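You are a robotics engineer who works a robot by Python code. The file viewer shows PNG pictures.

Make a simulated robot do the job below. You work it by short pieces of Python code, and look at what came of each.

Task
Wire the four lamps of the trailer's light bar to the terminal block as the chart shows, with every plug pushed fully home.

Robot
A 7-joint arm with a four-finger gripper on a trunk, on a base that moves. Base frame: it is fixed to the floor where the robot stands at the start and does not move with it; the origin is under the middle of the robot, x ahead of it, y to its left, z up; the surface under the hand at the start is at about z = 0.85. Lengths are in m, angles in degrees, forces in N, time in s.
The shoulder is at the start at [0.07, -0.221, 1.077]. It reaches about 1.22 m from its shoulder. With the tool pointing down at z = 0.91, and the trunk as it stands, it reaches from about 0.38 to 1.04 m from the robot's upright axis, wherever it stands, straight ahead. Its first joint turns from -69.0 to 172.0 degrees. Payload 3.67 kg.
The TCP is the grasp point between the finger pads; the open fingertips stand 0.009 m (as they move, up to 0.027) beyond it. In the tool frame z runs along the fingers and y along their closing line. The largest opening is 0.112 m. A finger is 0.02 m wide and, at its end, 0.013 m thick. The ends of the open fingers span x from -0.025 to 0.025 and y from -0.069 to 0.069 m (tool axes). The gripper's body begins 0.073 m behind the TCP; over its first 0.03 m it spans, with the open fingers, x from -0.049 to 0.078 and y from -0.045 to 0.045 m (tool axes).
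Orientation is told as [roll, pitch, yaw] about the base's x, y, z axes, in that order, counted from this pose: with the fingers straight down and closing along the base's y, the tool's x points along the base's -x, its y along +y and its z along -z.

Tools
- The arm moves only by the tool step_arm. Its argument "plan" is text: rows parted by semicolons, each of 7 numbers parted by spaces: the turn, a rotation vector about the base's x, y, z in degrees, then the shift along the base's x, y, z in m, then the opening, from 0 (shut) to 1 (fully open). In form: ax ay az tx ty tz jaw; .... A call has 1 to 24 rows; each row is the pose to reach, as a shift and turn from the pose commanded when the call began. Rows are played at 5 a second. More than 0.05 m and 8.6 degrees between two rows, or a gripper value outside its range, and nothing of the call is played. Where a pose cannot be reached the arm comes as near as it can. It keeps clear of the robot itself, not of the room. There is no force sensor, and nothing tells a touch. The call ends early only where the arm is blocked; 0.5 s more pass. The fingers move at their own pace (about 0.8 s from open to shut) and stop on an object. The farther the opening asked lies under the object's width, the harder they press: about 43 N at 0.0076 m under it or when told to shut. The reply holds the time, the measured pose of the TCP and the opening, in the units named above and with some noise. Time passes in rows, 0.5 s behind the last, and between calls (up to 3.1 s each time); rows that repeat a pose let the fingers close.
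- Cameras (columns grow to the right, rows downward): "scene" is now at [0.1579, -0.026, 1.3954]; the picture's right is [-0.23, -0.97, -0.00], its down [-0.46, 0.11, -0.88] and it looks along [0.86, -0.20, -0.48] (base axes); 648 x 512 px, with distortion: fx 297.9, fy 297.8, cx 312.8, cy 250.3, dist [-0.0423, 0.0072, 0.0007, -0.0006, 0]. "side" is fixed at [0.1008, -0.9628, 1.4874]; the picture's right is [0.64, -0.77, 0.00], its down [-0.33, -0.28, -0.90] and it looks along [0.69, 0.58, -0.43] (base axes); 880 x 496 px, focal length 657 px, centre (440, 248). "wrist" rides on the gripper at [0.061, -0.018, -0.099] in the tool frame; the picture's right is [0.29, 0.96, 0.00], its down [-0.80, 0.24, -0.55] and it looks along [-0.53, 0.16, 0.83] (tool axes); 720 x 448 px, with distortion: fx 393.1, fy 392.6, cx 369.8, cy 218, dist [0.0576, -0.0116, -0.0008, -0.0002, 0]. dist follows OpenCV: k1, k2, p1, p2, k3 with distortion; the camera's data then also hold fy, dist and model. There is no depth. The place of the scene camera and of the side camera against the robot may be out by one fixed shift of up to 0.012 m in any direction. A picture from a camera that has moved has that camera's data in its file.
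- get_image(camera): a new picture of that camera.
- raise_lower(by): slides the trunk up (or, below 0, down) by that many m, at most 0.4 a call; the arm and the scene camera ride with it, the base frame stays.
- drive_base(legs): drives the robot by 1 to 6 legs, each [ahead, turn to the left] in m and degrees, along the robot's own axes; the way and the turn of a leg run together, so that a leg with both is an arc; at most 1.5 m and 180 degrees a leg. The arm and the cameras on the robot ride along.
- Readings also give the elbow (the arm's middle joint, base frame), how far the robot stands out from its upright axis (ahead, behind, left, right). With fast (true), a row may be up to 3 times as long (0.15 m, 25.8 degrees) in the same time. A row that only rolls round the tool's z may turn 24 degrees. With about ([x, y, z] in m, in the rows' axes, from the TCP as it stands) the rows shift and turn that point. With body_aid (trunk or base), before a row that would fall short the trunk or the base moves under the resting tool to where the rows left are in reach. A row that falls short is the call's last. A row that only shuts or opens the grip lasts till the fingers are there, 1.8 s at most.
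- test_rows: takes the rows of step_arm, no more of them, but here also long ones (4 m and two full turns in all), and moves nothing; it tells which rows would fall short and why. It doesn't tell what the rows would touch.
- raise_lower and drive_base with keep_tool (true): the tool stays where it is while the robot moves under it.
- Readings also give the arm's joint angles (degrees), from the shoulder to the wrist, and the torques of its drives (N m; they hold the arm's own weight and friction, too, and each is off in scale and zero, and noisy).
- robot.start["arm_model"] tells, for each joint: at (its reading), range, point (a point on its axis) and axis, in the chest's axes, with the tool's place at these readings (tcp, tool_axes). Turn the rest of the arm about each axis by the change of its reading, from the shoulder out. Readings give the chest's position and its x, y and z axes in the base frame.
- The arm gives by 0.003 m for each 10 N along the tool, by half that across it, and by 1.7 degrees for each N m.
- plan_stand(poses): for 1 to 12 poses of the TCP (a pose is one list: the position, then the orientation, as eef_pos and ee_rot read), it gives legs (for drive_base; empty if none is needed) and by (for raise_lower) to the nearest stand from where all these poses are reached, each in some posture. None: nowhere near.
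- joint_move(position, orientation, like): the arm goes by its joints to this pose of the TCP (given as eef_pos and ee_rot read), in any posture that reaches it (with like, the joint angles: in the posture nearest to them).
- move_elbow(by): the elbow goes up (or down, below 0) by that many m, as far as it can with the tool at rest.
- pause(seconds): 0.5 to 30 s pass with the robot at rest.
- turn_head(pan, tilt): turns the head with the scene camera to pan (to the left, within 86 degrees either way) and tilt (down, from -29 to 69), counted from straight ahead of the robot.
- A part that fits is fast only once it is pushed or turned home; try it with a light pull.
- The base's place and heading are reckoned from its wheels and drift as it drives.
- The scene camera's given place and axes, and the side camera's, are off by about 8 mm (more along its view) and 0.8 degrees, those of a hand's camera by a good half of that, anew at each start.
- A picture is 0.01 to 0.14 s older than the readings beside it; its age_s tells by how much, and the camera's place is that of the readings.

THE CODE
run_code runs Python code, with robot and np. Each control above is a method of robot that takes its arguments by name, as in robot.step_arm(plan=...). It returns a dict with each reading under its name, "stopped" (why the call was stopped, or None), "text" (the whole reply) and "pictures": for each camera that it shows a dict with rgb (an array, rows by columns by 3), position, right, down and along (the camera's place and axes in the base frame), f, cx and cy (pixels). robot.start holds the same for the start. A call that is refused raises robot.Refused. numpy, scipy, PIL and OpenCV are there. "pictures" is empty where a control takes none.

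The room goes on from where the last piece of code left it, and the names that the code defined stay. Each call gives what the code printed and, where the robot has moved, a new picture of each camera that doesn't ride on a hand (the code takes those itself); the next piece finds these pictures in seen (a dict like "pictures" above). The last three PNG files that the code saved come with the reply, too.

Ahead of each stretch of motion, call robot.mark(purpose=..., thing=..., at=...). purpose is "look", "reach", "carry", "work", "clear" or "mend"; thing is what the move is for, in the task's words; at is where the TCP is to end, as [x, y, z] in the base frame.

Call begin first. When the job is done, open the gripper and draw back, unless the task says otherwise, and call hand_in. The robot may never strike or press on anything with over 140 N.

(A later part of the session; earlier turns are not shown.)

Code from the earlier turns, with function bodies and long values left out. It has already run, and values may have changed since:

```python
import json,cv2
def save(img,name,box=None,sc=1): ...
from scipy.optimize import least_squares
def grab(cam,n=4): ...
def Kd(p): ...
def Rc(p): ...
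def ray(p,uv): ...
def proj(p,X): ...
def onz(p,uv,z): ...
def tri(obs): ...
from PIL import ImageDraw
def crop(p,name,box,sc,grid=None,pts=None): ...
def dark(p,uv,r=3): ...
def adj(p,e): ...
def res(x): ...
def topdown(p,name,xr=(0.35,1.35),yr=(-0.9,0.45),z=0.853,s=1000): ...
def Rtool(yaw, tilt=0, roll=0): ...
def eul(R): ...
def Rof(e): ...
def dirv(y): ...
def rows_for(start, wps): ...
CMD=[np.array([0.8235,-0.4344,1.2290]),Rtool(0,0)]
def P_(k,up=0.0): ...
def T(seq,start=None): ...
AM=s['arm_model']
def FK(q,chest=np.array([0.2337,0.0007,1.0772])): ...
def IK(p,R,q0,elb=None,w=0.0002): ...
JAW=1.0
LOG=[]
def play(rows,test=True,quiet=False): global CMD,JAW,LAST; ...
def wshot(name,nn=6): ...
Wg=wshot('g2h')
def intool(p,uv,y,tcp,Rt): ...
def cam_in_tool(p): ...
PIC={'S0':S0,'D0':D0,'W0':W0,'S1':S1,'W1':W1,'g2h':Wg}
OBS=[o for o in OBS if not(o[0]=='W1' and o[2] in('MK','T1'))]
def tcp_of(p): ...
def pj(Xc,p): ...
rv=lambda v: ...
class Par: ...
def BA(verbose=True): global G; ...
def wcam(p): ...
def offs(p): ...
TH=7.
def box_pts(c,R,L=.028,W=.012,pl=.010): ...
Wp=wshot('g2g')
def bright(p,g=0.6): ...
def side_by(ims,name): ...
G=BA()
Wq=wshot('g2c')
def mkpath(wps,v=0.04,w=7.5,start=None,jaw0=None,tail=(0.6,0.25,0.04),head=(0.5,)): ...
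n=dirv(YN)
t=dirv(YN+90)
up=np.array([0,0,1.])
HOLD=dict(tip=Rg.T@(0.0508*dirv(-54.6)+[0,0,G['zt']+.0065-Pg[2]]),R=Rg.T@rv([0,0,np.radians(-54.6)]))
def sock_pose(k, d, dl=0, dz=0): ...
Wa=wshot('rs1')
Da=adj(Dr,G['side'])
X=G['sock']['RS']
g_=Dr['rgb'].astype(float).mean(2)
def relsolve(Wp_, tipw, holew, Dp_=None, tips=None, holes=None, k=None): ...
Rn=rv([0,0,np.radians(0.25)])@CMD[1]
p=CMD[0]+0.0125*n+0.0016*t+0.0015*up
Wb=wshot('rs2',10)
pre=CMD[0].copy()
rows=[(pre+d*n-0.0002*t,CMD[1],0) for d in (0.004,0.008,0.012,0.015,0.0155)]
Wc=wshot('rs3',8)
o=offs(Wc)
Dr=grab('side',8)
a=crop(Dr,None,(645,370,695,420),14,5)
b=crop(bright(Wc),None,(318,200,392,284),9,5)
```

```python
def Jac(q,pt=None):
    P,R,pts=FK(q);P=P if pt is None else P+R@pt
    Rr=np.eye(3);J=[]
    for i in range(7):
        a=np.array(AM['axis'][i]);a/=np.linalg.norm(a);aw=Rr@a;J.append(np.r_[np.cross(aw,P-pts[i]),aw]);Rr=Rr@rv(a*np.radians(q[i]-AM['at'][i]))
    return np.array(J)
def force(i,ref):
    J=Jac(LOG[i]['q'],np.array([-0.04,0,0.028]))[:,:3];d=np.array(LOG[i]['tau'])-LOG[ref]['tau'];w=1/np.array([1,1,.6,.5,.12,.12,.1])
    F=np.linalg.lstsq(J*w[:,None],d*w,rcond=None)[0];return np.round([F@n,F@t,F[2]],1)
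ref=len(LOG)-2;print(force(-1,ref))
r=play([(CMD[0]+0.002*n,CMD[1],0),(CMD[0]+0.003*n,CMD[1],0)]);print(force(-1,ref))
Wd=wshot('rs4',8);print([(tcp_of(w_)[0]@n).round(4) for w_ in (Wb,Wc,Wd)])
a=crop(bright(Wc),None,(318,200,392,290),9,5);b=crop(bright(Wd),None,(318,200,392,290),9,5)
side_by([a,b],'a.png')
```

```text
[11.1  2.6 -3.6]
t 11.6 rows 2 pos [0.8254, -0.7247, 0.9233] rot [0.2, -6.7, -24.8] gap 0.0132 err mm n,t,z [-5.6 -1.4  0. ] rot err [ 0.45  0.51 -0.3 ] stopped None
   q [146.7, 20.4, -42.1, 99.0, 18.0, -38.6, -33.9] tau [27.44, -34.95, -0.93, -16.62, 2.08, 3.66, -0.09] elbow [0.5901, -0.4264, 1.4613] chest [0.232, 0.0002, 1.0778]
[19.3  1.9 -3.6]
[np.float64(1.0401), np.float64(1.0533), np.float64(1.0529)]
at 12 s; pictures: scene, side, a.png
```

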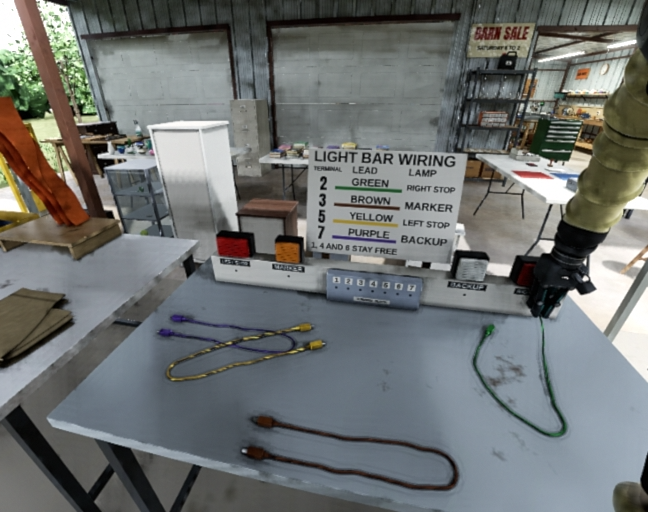

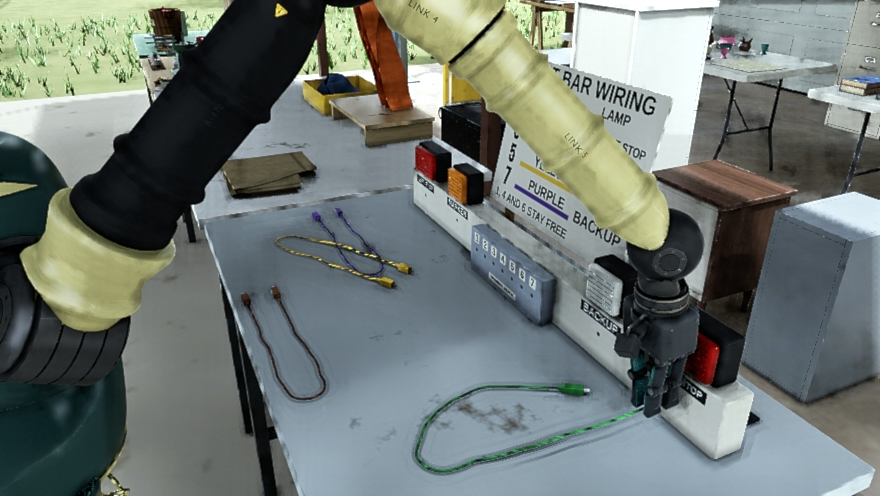

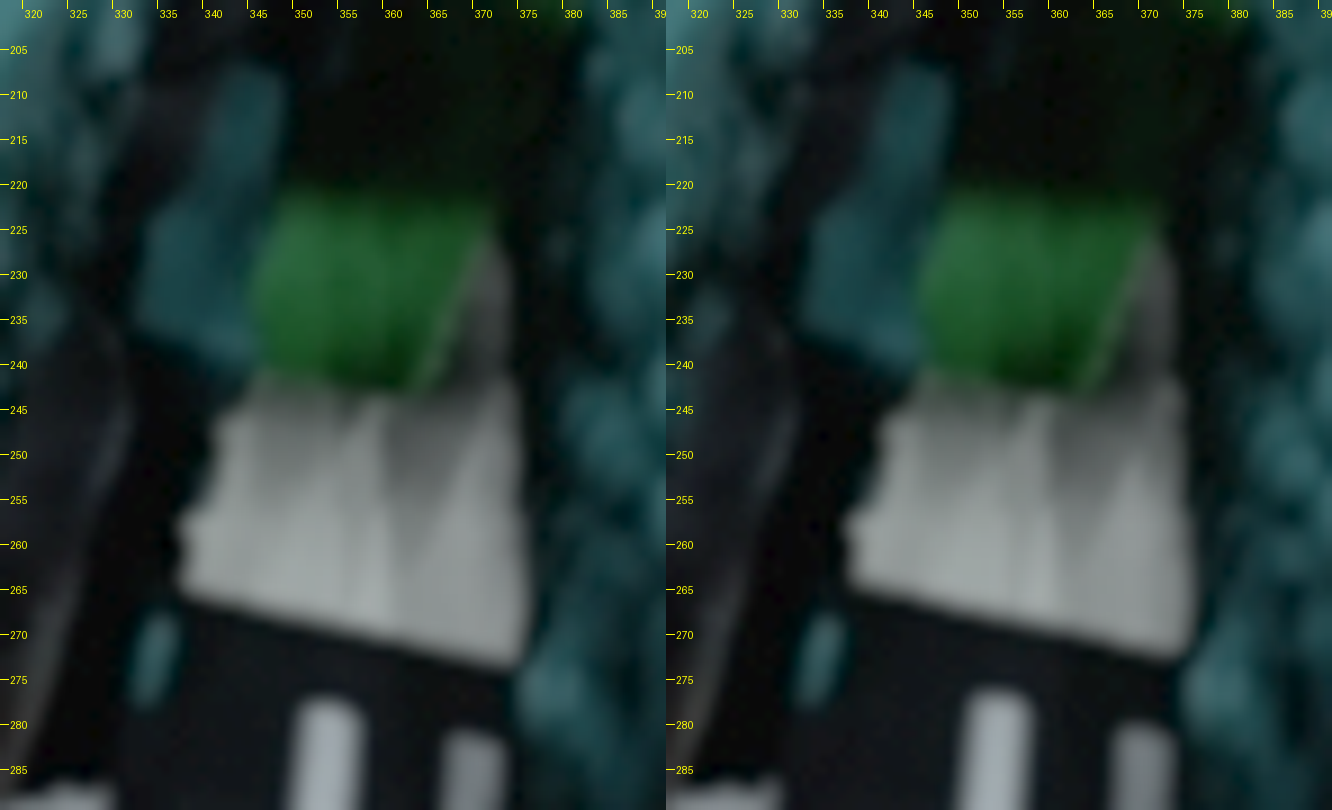

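```python
r=play([(CMD[0]-0.004*n,CMD[1],0),(CMD[0]-0.0068*n,CMD[1],0),(CMD[0]-0.007*n,CMD[1],0)]);print(force(-1,ref))
We=wshot('rs5',8);print([(tcp_of(w_)[0]@n).round(4) for w_ in (Wb,Wc,Wd,We)])
a=crop(bright(Wc),None,(318,200,392,290),9,5);b=crop(bright(We),None,(318,200,392,290),9,5)
side_by([a,b],'a.png')
```

```text
t 12.4 rows 3 pos [0.8252, -0.7244, 0.9228] rot [-0.1, -7.3, -24.8] gap 0.0132 err mm n,t,z [ 1.1 -1.2 -0.5] rot err [-0.07  0.09 -0.33] stopped None
   q [147.2, 20.3, -42.2, 99.7, 18.1, -37.5, -34.0] tau [25.7, -31.93, -2.86, -8.34, 0.48, -0.07, -0.22] elbow [0.5882, -0.425, 1.4626] chest [0.2334, 0.0005, 1.0763]
[ 1.4  3.3 -1.4]
[np.float64(1.0401), np.float64(1.0533), np.float64(1.0529), np.float64(1.0526)]
at 12 s; pictures: scene, side, a.png
```

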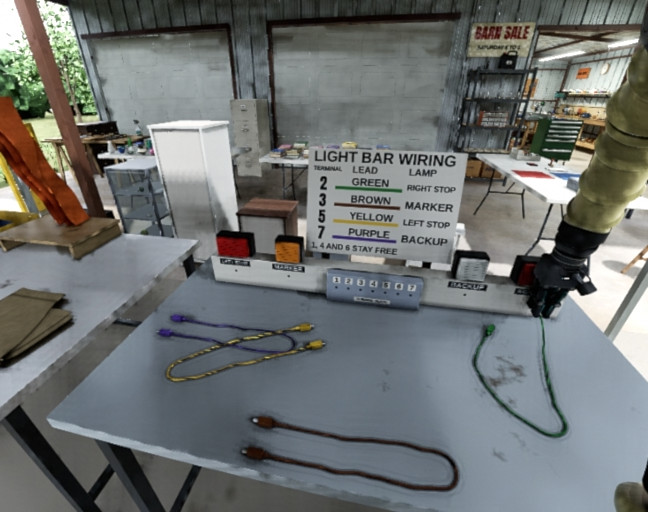

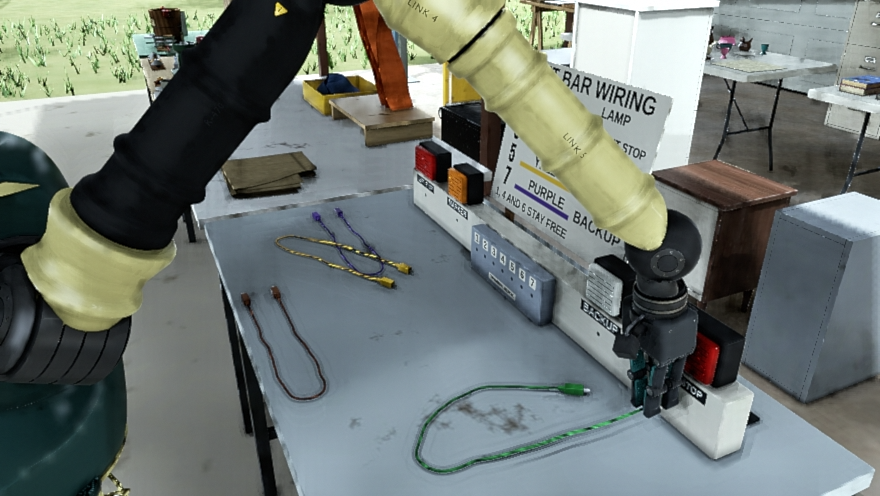

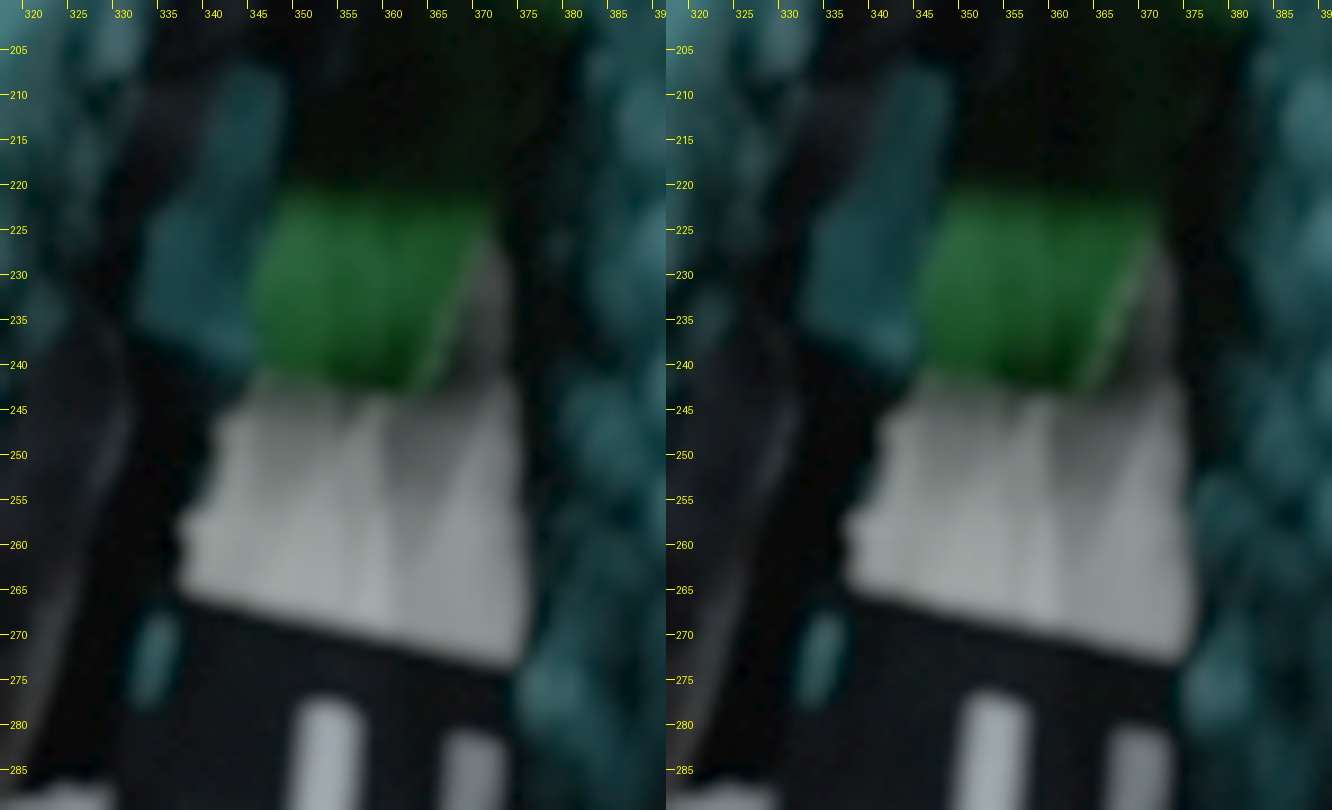

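```python
def shift_est(A,B,box):
    a=cv2.cvtColor(A['rgb'],cv2.COLOR_RGB2GRAY).astype(np.float32);b=cv2.cvtColor(B['rgb'],cv2.COLOR_RGB2GRAY).astype(np.float32)
    x0,y0,x1,y1=box;T_=a[y0:y1,x0:x1];M=np.array([[1,0,x0],[0,1,y0]],np.float32)
    try:
        c,M=cv2.findTransformECC(T_,b,M,cv2.MOTION_TRANSLATION,(3,60,1e-5),None,3);return np.round(M[:,2]-[x0,y0],2),round(c,3)
    except Exception as e: return None
r=play([(CMD[0]-0.0015*n,CMD[1],0)]);print(force(-1,ref))
Wf=wshot('rs6',8);print([(tcp_of(w_)[0]@n).round(4) for w_ in (Wb,Wc,Wd,We,Wf)])
for w_ in (Wd,We,Wf): print(shift_est(Wc,w_,(340,262,374,295)),shift_est(Wc,w_,(347,228,370,248)))
a=crop(bright(Wc),None,(318,200,392,290),9,5);b=crop(bright(Wf),None,(318,200,392,290),9,5)
side_by([a,b],'a.png')
```

```text
t 12.9 rows 1 pos [0.8251, -0.7244, 0.9226] rot [0.0, -7.6, -24.7] gap 0.0132 err mm n,t,z [ 2.5 -1.2 -0.7] rot err [-0.1  -0.22 -0.22] stopped None
   q [147.4, 20.4, -42.2, 99.9, 18.1, -37.2, -34.2] tau [24.84, -30.52, -5.66, -6.24, -0.1, -1.06, -0.17] elbow [0.5831, -0.4249, 1.4651] chest [0.2337, 0.0003, 1.0763]
[-4.8  1.6  0.3]
[np.float64(1.0401), np.float64(1.0533), np.float64(1.0529), np.float64(1.0526), np.float64(1.0525)]
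(array([ 0.33, -1.  ]), 0.998) (array([-0.07, -0.21]), 0.992)
(array([-0.06, -0.63]), 0.999) (array([-0.16, -0.15]), 0.981)
(array([-0.08, -0.46]), 0.999) (array([-0.04, -0.17]), 0.992)
at 13 s; pictures: scene, side, a.png
```

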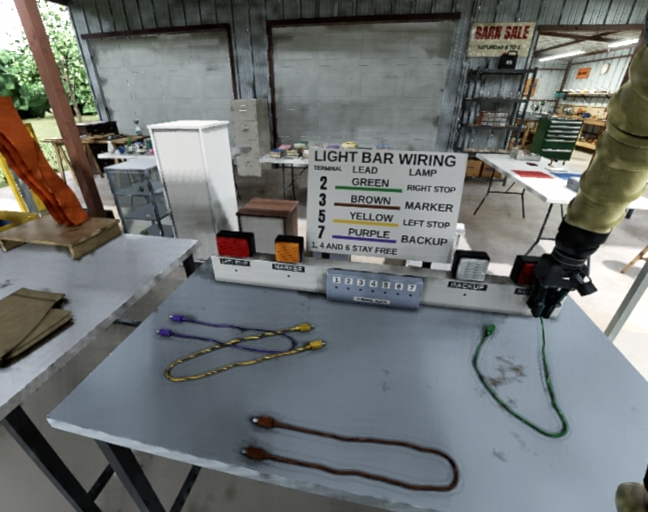

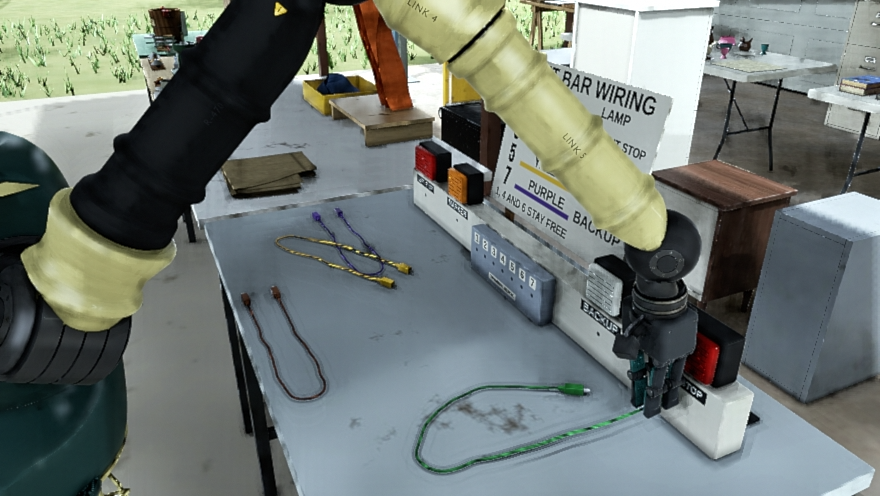

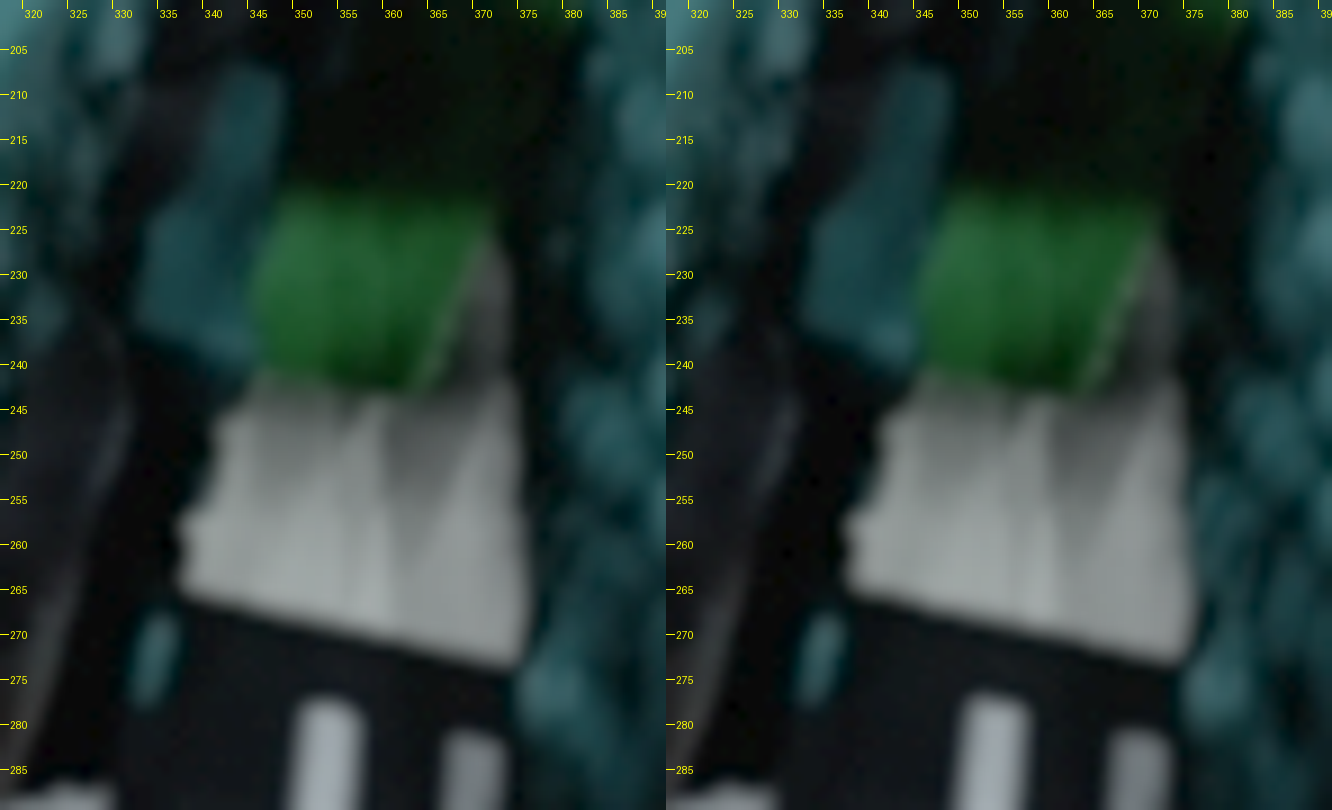

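```python
PIC['rs1']=Wa;PIC['rs2']=Wb
OBS+=[('rs1','wrist','RS',np.array([340.6,273.6]),.5),('rs2','wrist','RS',np.array([343.0,251.8]),.7)]
G=BA();print(G['sock']['RS'],G['nrs1'],G['nrs2'])
YN=np.degrees(G['bar'][3]);n=dirv(YN);t=dirv(YN+90)
OFF=np.array([0.0002,-0.0009,0.0003]);ZG=0.8794
def grasp_pose(c,yaw,h=0.0,back=0.0272):
    return np.array([c[0],c[1],ZG+h])-back*dirv(yaw),Rtool(yaw,TH)
g=G['pG1'];p,R=grasp_pose(g,np.degrees(g[2])-1,0.024)
def release(jaw=0.28,relax=0.0023):
    p=CMD[0]+relax*n;return [(p,CMD[1],0.13),(p,CMD[1],jaw)]
robot.mark(purpose='clear',thing='green plug in RIGHT STOP',at=[float(v) for v in CMD[0]+0.03*up-0.012*n])
rel=release();c0=rel[-1][0]
r=play(rel+[(c0+0.012*up-0.003*n,CMD[1],0.28),(c0+0.03*up-0.012*n,CMD[1],0.28)],quiet=True)
Wr=wshot('rs7',6)
robot.mark(purpose='reach',thing='green lead, second plug',at=[float(v) for v in p-0.024*up])
r=play(mkpath([(p*0.65+CMD[0]*0.35+0.02*up-0.006*n,Rtool(-45,TH),0.28),(p-OFF,R,0.28)],v=0.035))
Wh=wshot('g1h');print(offs(Wh))
c=np.array([g[0],g[1],G['zt']+.0065])
a=crop(bright(Wr),None,(290,100,430,300),5,10);b=crop(bright(Wh),None,(300,70,440,270),5,10,proj(wcam(Wh),box_pts(c,rv([0,0,g[2]]),.027,.013)))
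side_by([a,b],'a.png');D=grab('side',6);crop(D,'b.png',(520,330,720,440),6,10)
```

```text
cost 29.287628395227433
scene [ 0.0056  0.004   0.0039  0.0038 -0.0035  0.002 ] +- [0.0023 0.0033 0.0014 0.0036 0.0029 0.002 ]
side [-0.0009  0.0078  0.0063 -0.0052 -0.0078 -0.0006] +- [0.0031 0.0025 0.0018 0.0019 0.0029 0.0024]
wrist [-0.001   0.0039 -0.0054 -0.0043 -0.0062  0.0002] +- [0.0004 0.0005 0.0009 0.002  0.0023 0.0019]
drift [0.0012 0.0012 0.001 ] +- [0.0011 0.0019 0.0019]
bar [ 1.0097 -0.3466  0.8996 -0.4316] +- [0.0009 0.0006 0.001  0.0026]
h [0.0488] +- [0.0006]
plug [0.027  0.0126 0.0107 0.01  ] +- [0.0003 0.0003 0.0005 0.0005]
fing [0.009  0.0263 0.0003 0.0001 0.0001] +- [0.0007 0.001  0.0003 0.0002 0.0002]
M [ 0.0607 -0.0194 -0.1056] zt 0.8507862835046014 yaw -24.72700892073645
[ 0.8613 -0.7406  0.8997] [-0.0003 -0.0003 -0.0002 -0.      0.0002 -0.0003] [ 0.0003 -0.0001  0.0003 -0.0001 -0.0002 -0.    ]
t 14.4 rows 4 pos [0.8142, -0.7186, 0.9517] rot [-0.1, -7.2, -24.7] gap 0.0308 err mm n,t,z [-0.1 -0.5 -1.6] rot err [-0.03  0.18 -0.23] stopped None
t 16.3 rows 8 pos [0.8199, -0.58, 0.9033] rot [-0.2, -7.2, -55.1] gap 0.0308 err mm n,t,z [ 0.6 -1.3  0.2] rot err [-0.28  0.05 -0.02] stopped None
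   q [143.5, 3.6, -39.8, 114.3, 34.2, -31.9, -8.0] tau [27.78, -17.03, -11.31, -6.99, -0.08, 0.09, -0.06] elbow [0.6351, -0.2781, 1.4769] chest [0.2333, 0.0005, 1.0764]
(array([-0.0002, -0.0014, -0.0006]), array([-0.2605,  0.0619,  0.0038]))
at 16 s; pictures: scene, side, a.png, b.png
```

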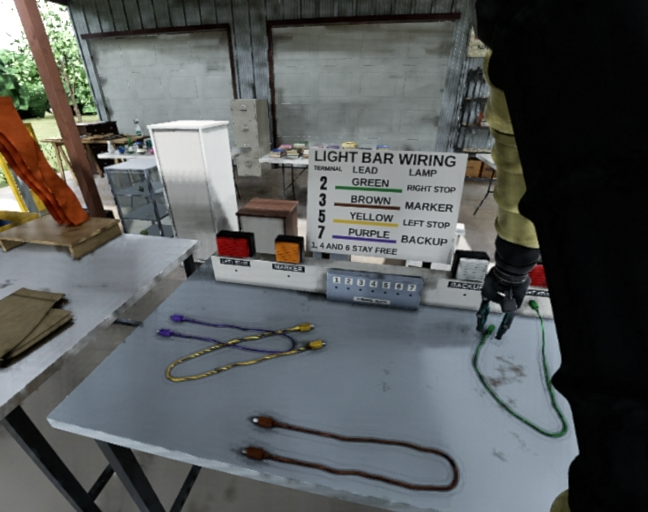

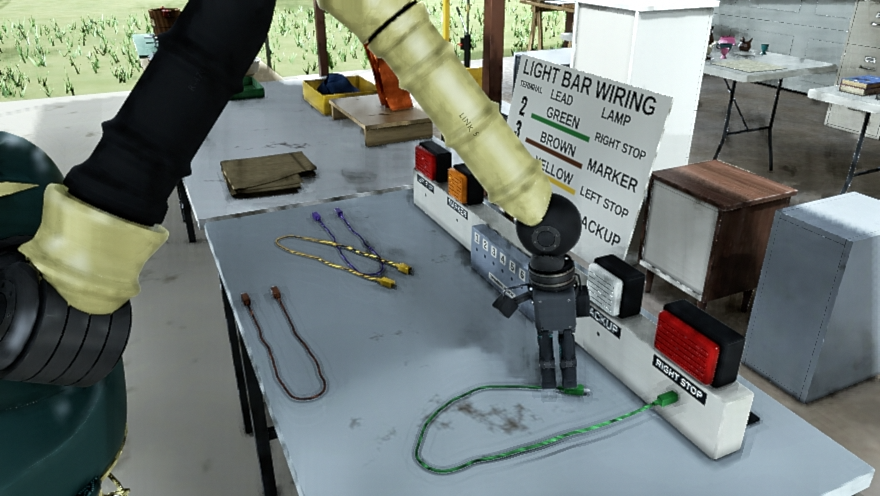

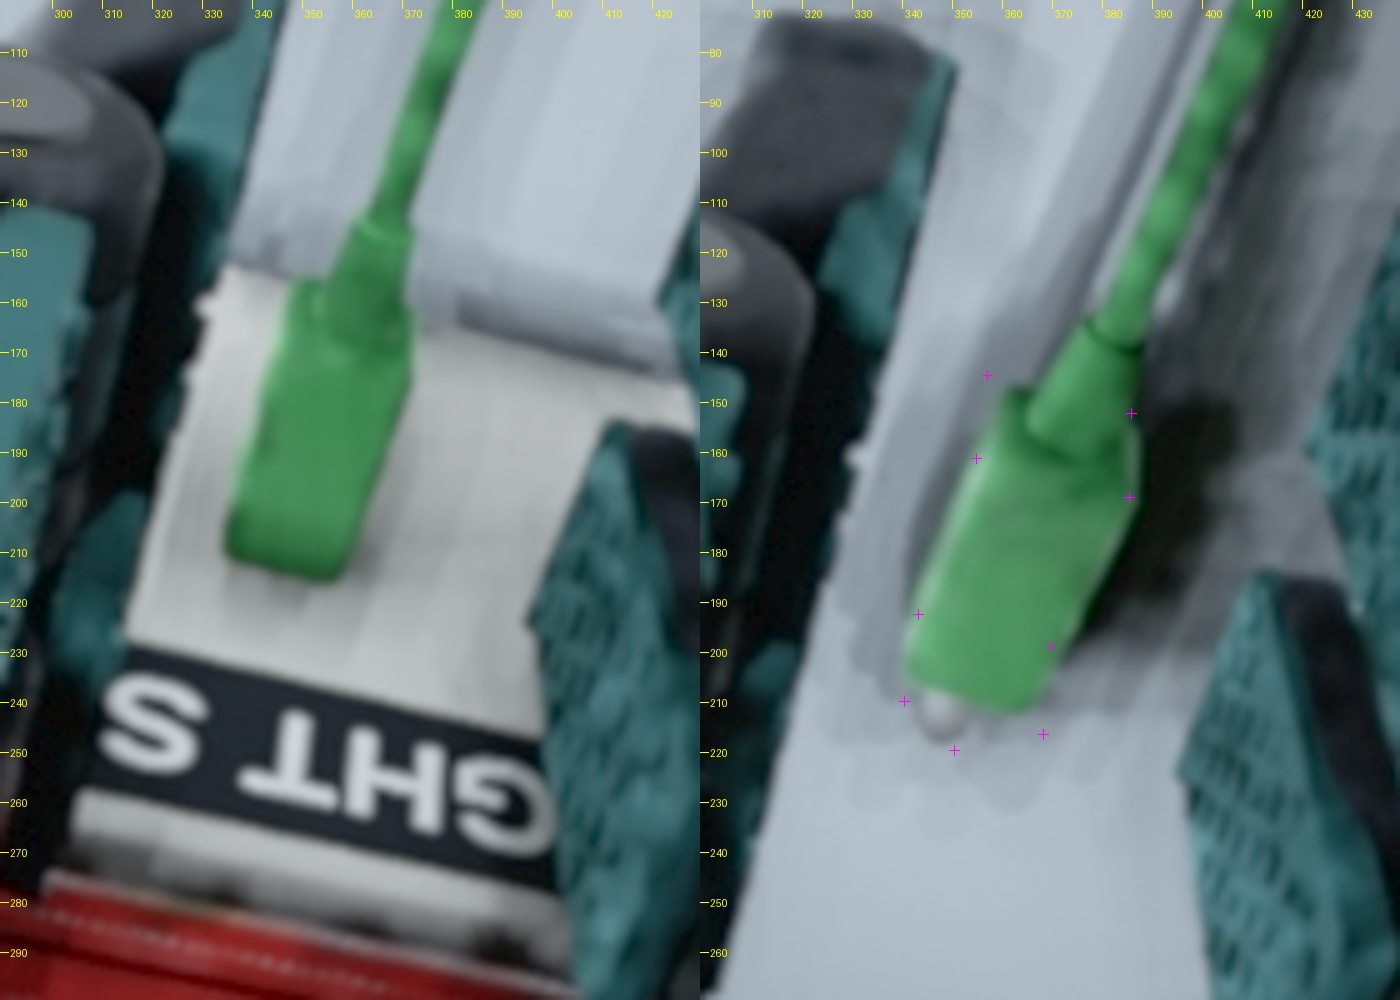

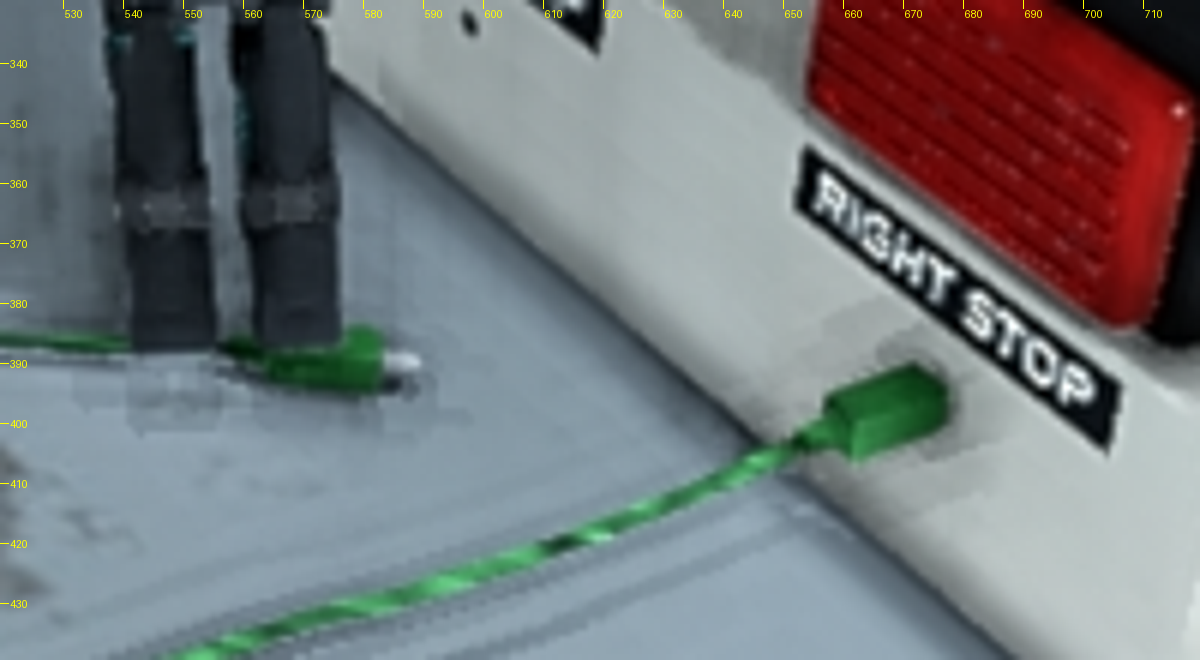

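```python
def cmask(img,col):
    f=img.astype(float);r,g,b=f[...,0],f[...,1],f[...,2];I=f.max(2)+12
    return dict(G=(g-np.maximum(r,b)),Y=(np.minimum(r,g)-b),B=(r-np.maximum(g,b)),P=(np.minimum(b,r*1.35)-g))[col]/I
SPH=np.array([[np.cos(a)*np.cos(b),np.sin(a)*np.cos(b),np.sin(b)] for a in np.linspace(0,2*np.pi,12,endpoint=False) for b in np.linspace(-1.2,1.2,7)]+[[0,0,1],[0,0,-1]])
DIM=dict(L=.028,W=.013,H=.013,r=.002,c1=.0048,c2=.0033,cl=.0105)
def model_polys(cam,c,R,D=None):
    D=D or DIM;r=D['r']
    box=np.array([[a*(D['L']/2-r),b*(D['W']/2-r),cc*(D['H']/2-r)] for a in(-1,1) for b in(-1,1) for cc in(-1,1)])
    B=(box[:,None]+r*SPH[None]).reshape(-1,3);an=np.linspace(0,2*np.pi,24,endpoint=False)
    C=np.r_[np.c_[np.full(24,-D['L']/2),D['c1']*np.cos(an),D['c1']*np.sin(an)],np.c_[np.full(24,-D['L']/2-D['cl']),D['c2']*np.cos(an),D['c2']*np.sin(an)]]
    Rm=Rc(cam);out=[]
    for X in (B,C):
        uv=pj((c+X@R.T-cam['position'])@Rm,cam);out.append(uv[cv2.convexHull(uv.astype(np.float32),returnPoints=False)[:,0]])
    return out
def sdist(poly,pts):
    a=poly;b=np.roll(poly,-1,0);e=b-a;L2=(e**2).sum(1)+1e-12;d=pts[:,None]-a[None];u=np.clip((d*e).sum(2)/L2,0,1)
    dist=np.linalg.norm(d-u[...,None]*e,axis=2).min(1);cr=e[None,:,0]*d[...,1]-e[None,:,1]*d[...,0]
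    ins=(cr>=-1e-9).all(1)|(cr<=1e-9).all(1);return np.where(ins,-dist,dist)
def contour(p,col,box,thr=None):
    x0,y0,x1,y1=box;m=cmask(p['rgb'][y0:y1,x0:x1],col).astype(np.float32);m=cv2.GaussianBlur(m,(0,0),0.6)
    if thr is None: hi=np.percentile(m[m>0.5*np.percentile(m,99)],50);lo=np.percentile(m,30);thr=(hi+lo)/2
    M=cv2.resize(m,None,fx=4,fy=4,interpolation=cv2.INTER_CUBIC);cs,_=cv2.findContours((M>thr).astype(np.uint8),cv2.RETR_EXTERNAL,cv2.CHAIN_APPROX_NONE)
    cs=[c[::4,0] for c in cs if len(c)>60];c=np.concatenate(cs)
    c=c[(c[:,0]>2)&(c[:,1]>2)&(c[:,0]<M.shape[1]-3)&(c[:,1]<M.shape[0]-3)]
    return (c+.5)/4-.5+[x0,y0]
def fit_plug(p,col,x0,name=None,cam=None,zc=None,sc=6,free_z=False,thr=None):
    cam=cam or wcam(p);zc=zc or G['zt']+.0065-0.0006
    def pose(x): return np.array([x[0],x[1],zc]),rv([0,0,x[2]])
    uv=np.concatenate(model_polys(cam,*pose(x0)));mg=25
    box=(int(max(0,uv[:,0].min()-mg)),int(max(0,uv[:,1].min()-mg)),int(min(p['rgb'].shape[1],uv[:,0].max()+mg)),int(min(p['rgb'].shape[0],uv[:,1].max()+mg)))
    pts=contour(p,col,box,thr);x=np.r_[x0[:3],0.];sel=pts
    for gate,fs in ((22,6),(8,2.5),(4,1.),(2.5,.7)):
        Ps=model_polys(cam,*pose(x));d=np.minimum(sdist(Ps[0],pts),sdist(Ps[1],pts))
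        c,R=pose(x);e=proj(cam,[c-R[:,0]*0.021,c]);ax=(e[1]-e[0])/np.linalg.norm(e[1]-e[0])
        sel=pts[(np.abs(d)<gate)&((pts-e[0])@ax>0)]
        def f(x):
            Ps=model_polys(cam,*pose(x));return np.r_[np.minimum(sdist(Ps[0],sel),sdist(Ps[1],sel))-x[3],x[3]*3]
        o=least_squares(f,x,x_scale=[1e-3,1e-3,.05,1],loss='soft_l1',f_scale=fs,diff_step=None);x=o.x
    print('fit',x[:2],'yaw',round(np.degrees(x[2]),2),'grow',round(x[3],2),'rms',round(np.sqrt(np.mean(o.fun**2)),2),len(sel))
    im=crop(bright(p),None,box,sc,10);dr=ImageDraw.Draw(im);tf=lambda q:[((u-box[0]+.5)*sc,(v-box[1]+.5)*sc) for u,v in q]
    for P_2 in model_polys(cam,*pose(x)): q=tf(P_2);dr.line(q+q[:1],fill=(255,0,255))
    for u,v in tf(sel): dr.ellipse([u-1,v-1,u+1,v+1],fill=(255,255,0))
    if name: im.save(name)
    return x[:3],im
x1,a=fit_plug(Wg,'G',G['pG2']);x2,b=fit_plug(Wp,'G',G['pG2']);x3,c=fit_plug(Wh,'G',G['pG1'])
print(G['pG2'],np.degrees(G['pG2'][2]))
side_by([a,b,c],'a.png')
```

```text
fit [ 0.7906 -0.6337] yaw -54.89 grow 0.72 rms 0.84 151
fit [ 0.7892 -0.6323] yaw -55.69 grow -0.32 rms 0.98 173
fit [ 0.8357 -0.6009] yaw -59.89 grow 0.17 rms 0.86 164
[ 0.7897 -0.6338 -0.9574] -54.85632045450779
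at 16 s; pictures: a.png
```

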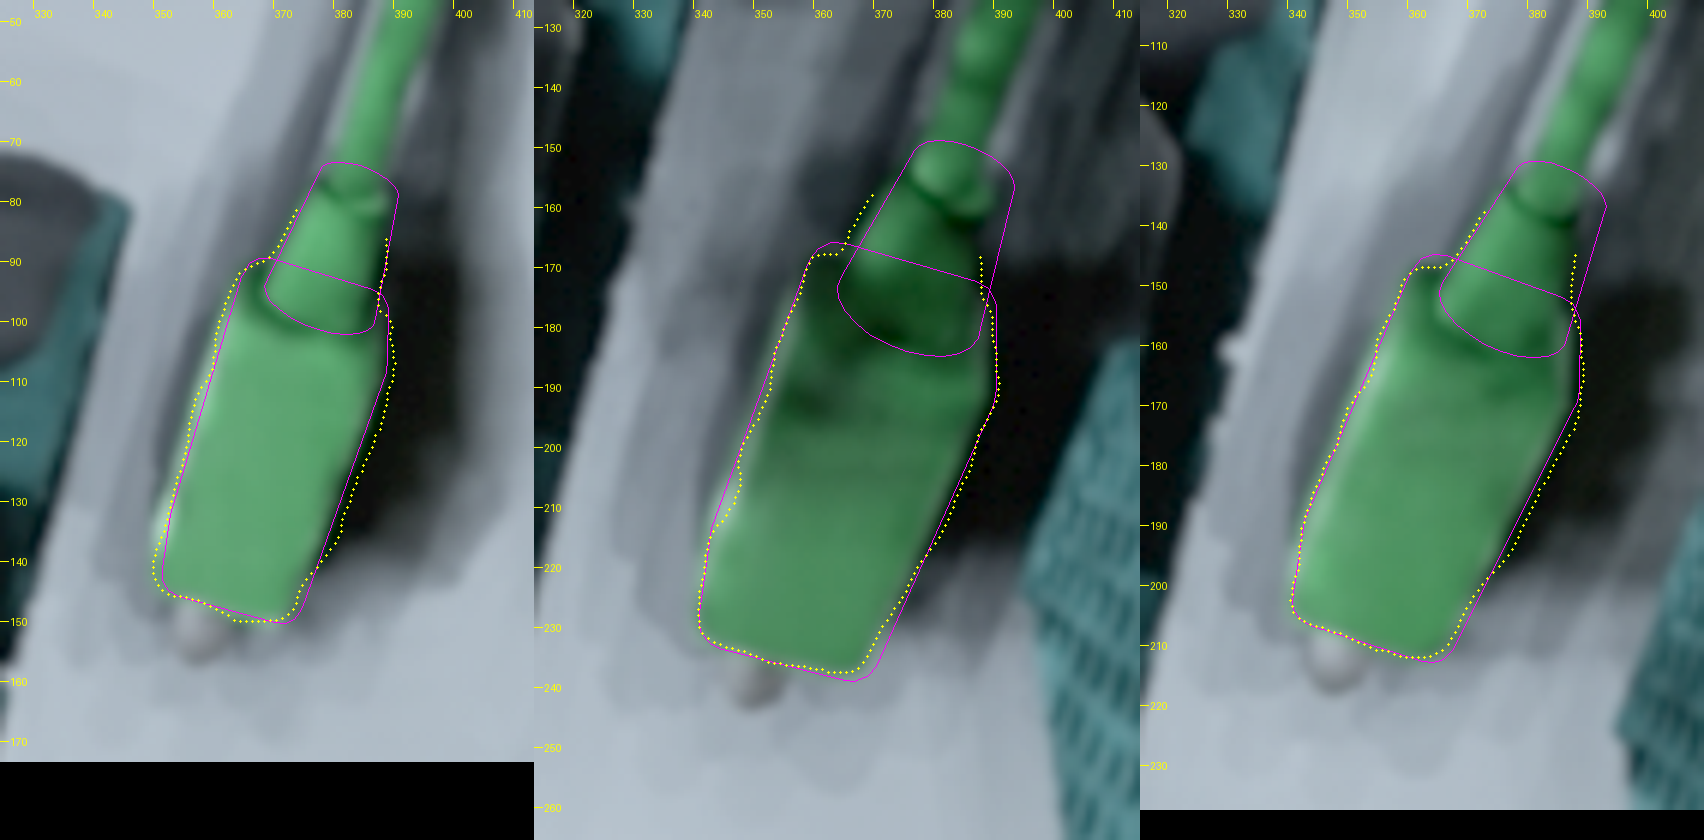

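```python
ZC=0.8787
def do_grasp(x,yaw,back=0.0262,offxy=(0.0001,-0.0011),dz=0.0,tilt=TH):
    p,R=grasp_pose(x,yaw,back=back);R=Rtool(yaw,tilt);p=np.array([p[0]-offxy[0],p[1]-offxy[1],ZC+dz]);h=CMD[0][2]-p[2]
    j=JAW
    rows=[(p+0.55*h*up,R,j),(p+0.12*h*up,R,min(j,0.26)),(p,R,0.22),(p,R,0.0)]
    return play(rows)
r=do_grasp(x3,-59.0)
Wq1=wshot('g1c');print(offs(Wq1),tcp_of(Wq1)[0])
a=crop(bright(Wq),None,(318,170,402,270),8,5);b=crop(bright(Wq1),None,(318,170,402,270),8,5)
side_by([a,b],'a.png');D=grab('side',6);crop(bright(D),'b.png',(520,350,620,420),10,10)
```

```text
t 17.6 rows 4 pos [0.8212, -0.5776, 0.8792] rot [-0.1, -7.0, -59.2] gap 0.0134 err mm n,t,z [-0.7 -0.6  0.5] rot err [-0.05  0.09 -0.21] stopped None
   q [141.2, 4.0, -39.1, 114.2, 36.3, -30.4, -5.1] tau [28.18, -16.38, -12.49, -6.64, -0.12, 0.16, -0.08] elbow [0.652, -0.282, 1.4642] chest [0.2334, 0.0008, 1.0764]
(array([-0.0011, -0.0006,  0.0003]), array([-0.0825,  0.1009, -0.2038])) [ 0.8211 -0.578   0.879 ]
at 18 s; pictures: scene, side, a.png, b.png
```

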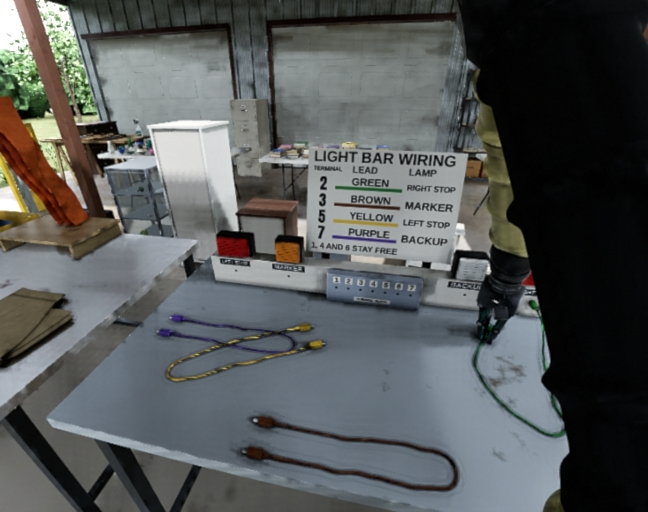

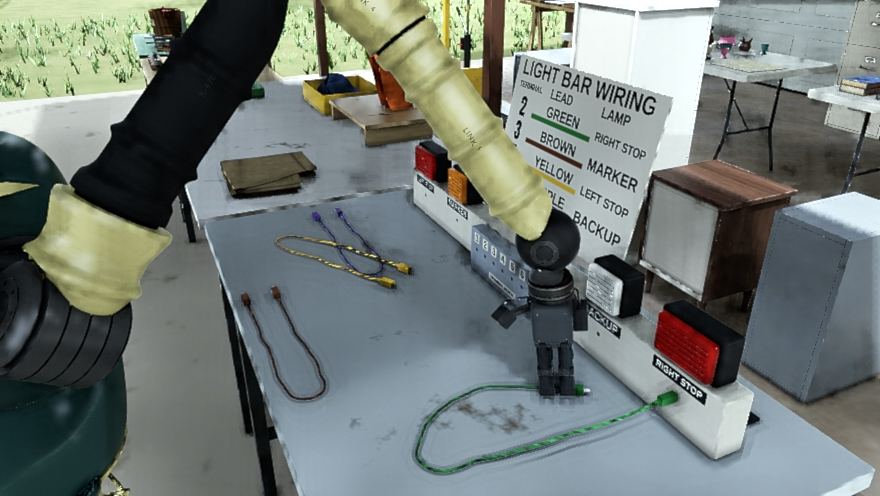

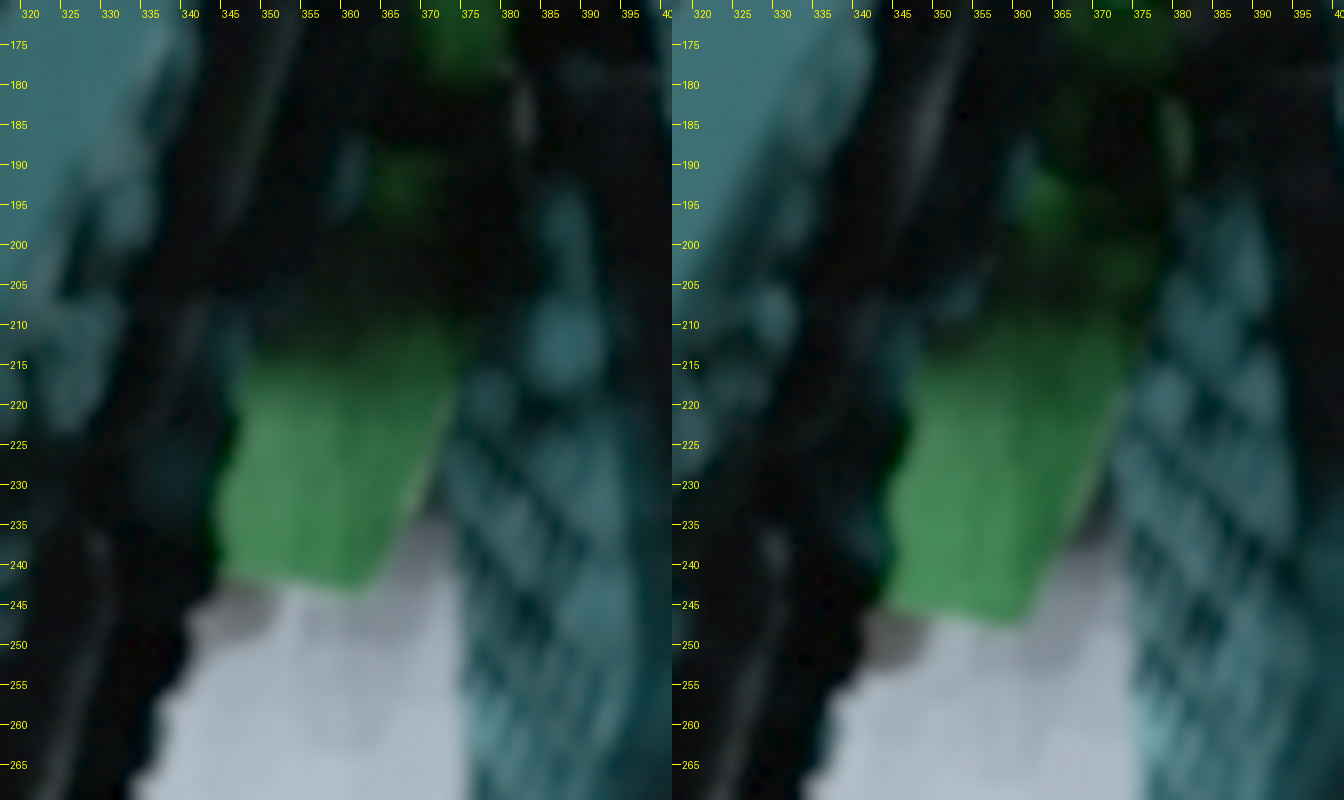

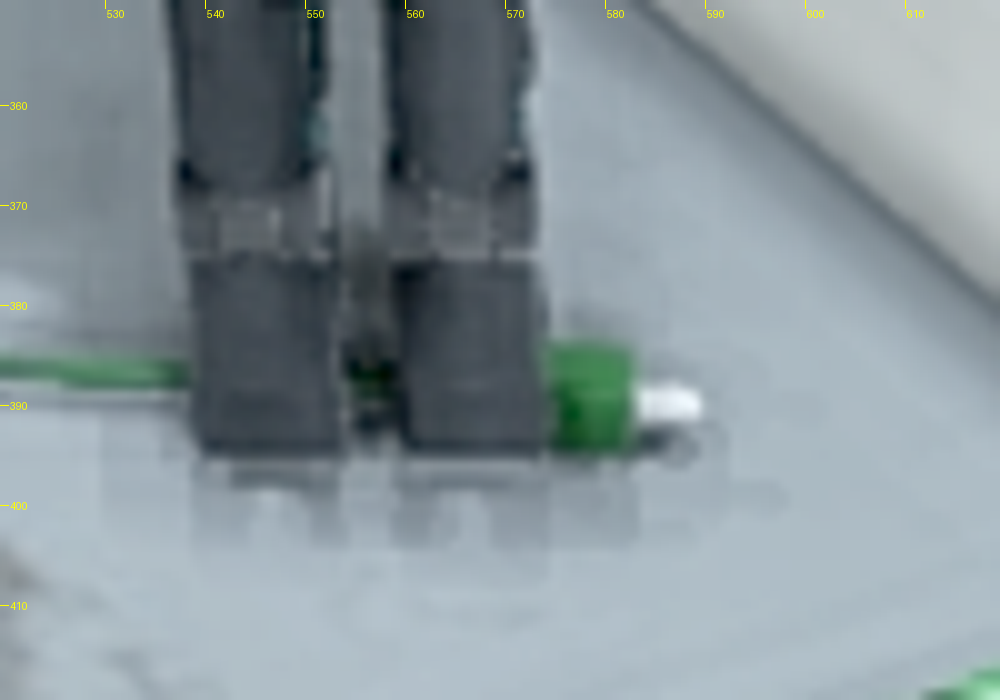

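```python
DZ=0.0438
def set_hold(Wc_,tipuv):
    global HOLD
    P,R=tcp_of(Wc_);X=onz(wcam(Wc_),tipuv,G['sock']['T4'][2]-DZ);e=eul(R)
    HOLD=dict(tip=R.T@(X-P),tilt=-e[1],uv=np.array(tipuv,float),zg=P[2]);print('hold',HOLD)
def sock_pose(k,d,dl=0,dz=0):
    R=Rtool(YN,HOLD['tilt']);return G['sock'][k]-d*n+dl*t+dz*up-R@HOLD['tip'],R
def align(Wp_,k,holew,tipw=None,Dp_=None,tips=None,holes=None):
    tipw=HOLD['uv'] if tipw is None else np.array(tipw);P,R=tcp_of(Wp_);wc=wcam(Wp_);Tp=P+R@HOLD['tip'];B=np.array([n,t,up])
    pri=B@(G['sock'][k]-Tp)*1e3
    def f(x):
        H=Tp+x@B*1e-3;r=list((x-pri)/[1.0,2.0,0.7])+list(((proj(wc,H)-proj(wc,Tp))[0]-(np.array(holew)-tipw))/0.5)
        if Dp_ is not None:
            dc=adj(Dp_,G['side']);r+=list(((proj(dc,H)-proj(dc,Tp))[0]-(np.array(holes)-tips))/0.4)
        return r
    o=least_squares(f,pri);print('prior',pri.round(2),'-> hole minus tip centre (n,t,z) mm',o.x.round(2),'res',np.round(o.fun,1));return o.x
set_hold(Wq,(346,245.4));align(Wa,'RS',(340.6,273.6));align(Wb,'RS',(343,251.8))
print('seated',[((G['sock']['RS']-tcp_of(w_)[0]-tcp_of(w_)[1]@HOLD['tip'])@np.array([n,t,up]).T*1e3).round(1) for w_ in (Wc,Wd,We,Wf)])
set_hold(Wq1,(344,248.5))
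p,R=sock_pose('T2',0.011);OFF=np.array([-0.0002,-0.0008,0.0])
robot.mark(purpose='carry',thing='green plug to terminal 2',at=[float(v) for v in sock_pose('T2',0)[0]])
c0=CMD[0]
rows=mkpath([(c0+0.03*up-0.004*n+0.008*t,Rtool(-57,TH),0),((c0+p)/2-0.035*n+0.035*up,Rtool(-38,TH),0),(p-OFF-0.022*n-0.02*t+0.003*up,Rtool(YN-1,HOLD['tilt']),0),(p-OFF,R,0)],v=0.04)
r=play(rows)
if r:
    Wa=wshot('t2a',10);print(offs(Wa));Pa,Ra=tcp_of(Wa);X=[G['sock']['T2'],Pa+Ra@HOLD['tip']]
    Dr=grab('side',10);pd=proj(adj(Dr,G['side']),X);u,v=pd[0].astype(int);print(proj(wcam(Wa),X),pd)
    a=crop(Dr,None,(u-25,v-15,u+15,v+20),16,5,pd);b=crop(bright(Wa),None,(322,228,382,292),11,5,proj(wcam(Wa),X));side_by([a,b],'a.png')
```

```text
hold {'tip': array([-0.0436,  0.    ,  0.0294]), 'tilt': np.float64(7.352960005195945), 'uv': array([346. , 245.4]), 'zg': np.float64(0.8793979232445215)}
prior [17.42  1.24  0.81] -> hole minus tip centre (n,t,z) mm [17.7   1.86  0.98] res [ 0.3  0.3  0.2 -0.  -0.1]
prior [ 5.09 -0.24  0.19] -> hole minus tip centre (n,t,z) mm [ 4.49 -0.25 -0.11] res [-0.6 -0.  -0.4 -0.   0.2]
seated [array([-8. ,  0.1,  0.8]), array([-7.5,  0.2,  0.2]), array([-7.4,  0.6,  0.1]), array([-7.4,  0.2,  0.4])]
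hold {'tip': array([-0.0452, -0.0005,  0.0289]), 'tilt': np.float64(7.018992259971547), 'uv': array([344. , 248.5]), 'zg': np.float64(0.8790395426829664)}
t 20.5 rows 13 pos [0.9853, -0.2605, 0.9225] rot [0.1, -6.9, -25.0] gap 0.0134 err mm n,t,z [ 1.3 -1.2 -0.3] rot err [ 0.14  0.07 -0.26] stopped None
   q [144.0, -12.6, -13.9, 106.0, 27.1, -36.5, 0.2] tau [32.82, 3.0, -10.86, -7.82, 0.11, 0.18, -0.04] elbow [0.6277, -0.1143, 1.4646] chest [0.2338, 0.0007, 1.0768]
(array([-0.0003, -0.0017, -0.    ]), array([ 0.1005,  0.0999, -0.2558]))
[[340.5802 265.2175]
 [344.     248.5   ]] [[484.488  255.8527]
 [479.9006 257.2022]]
at 20 s; pictures: scene, side, a.png
```

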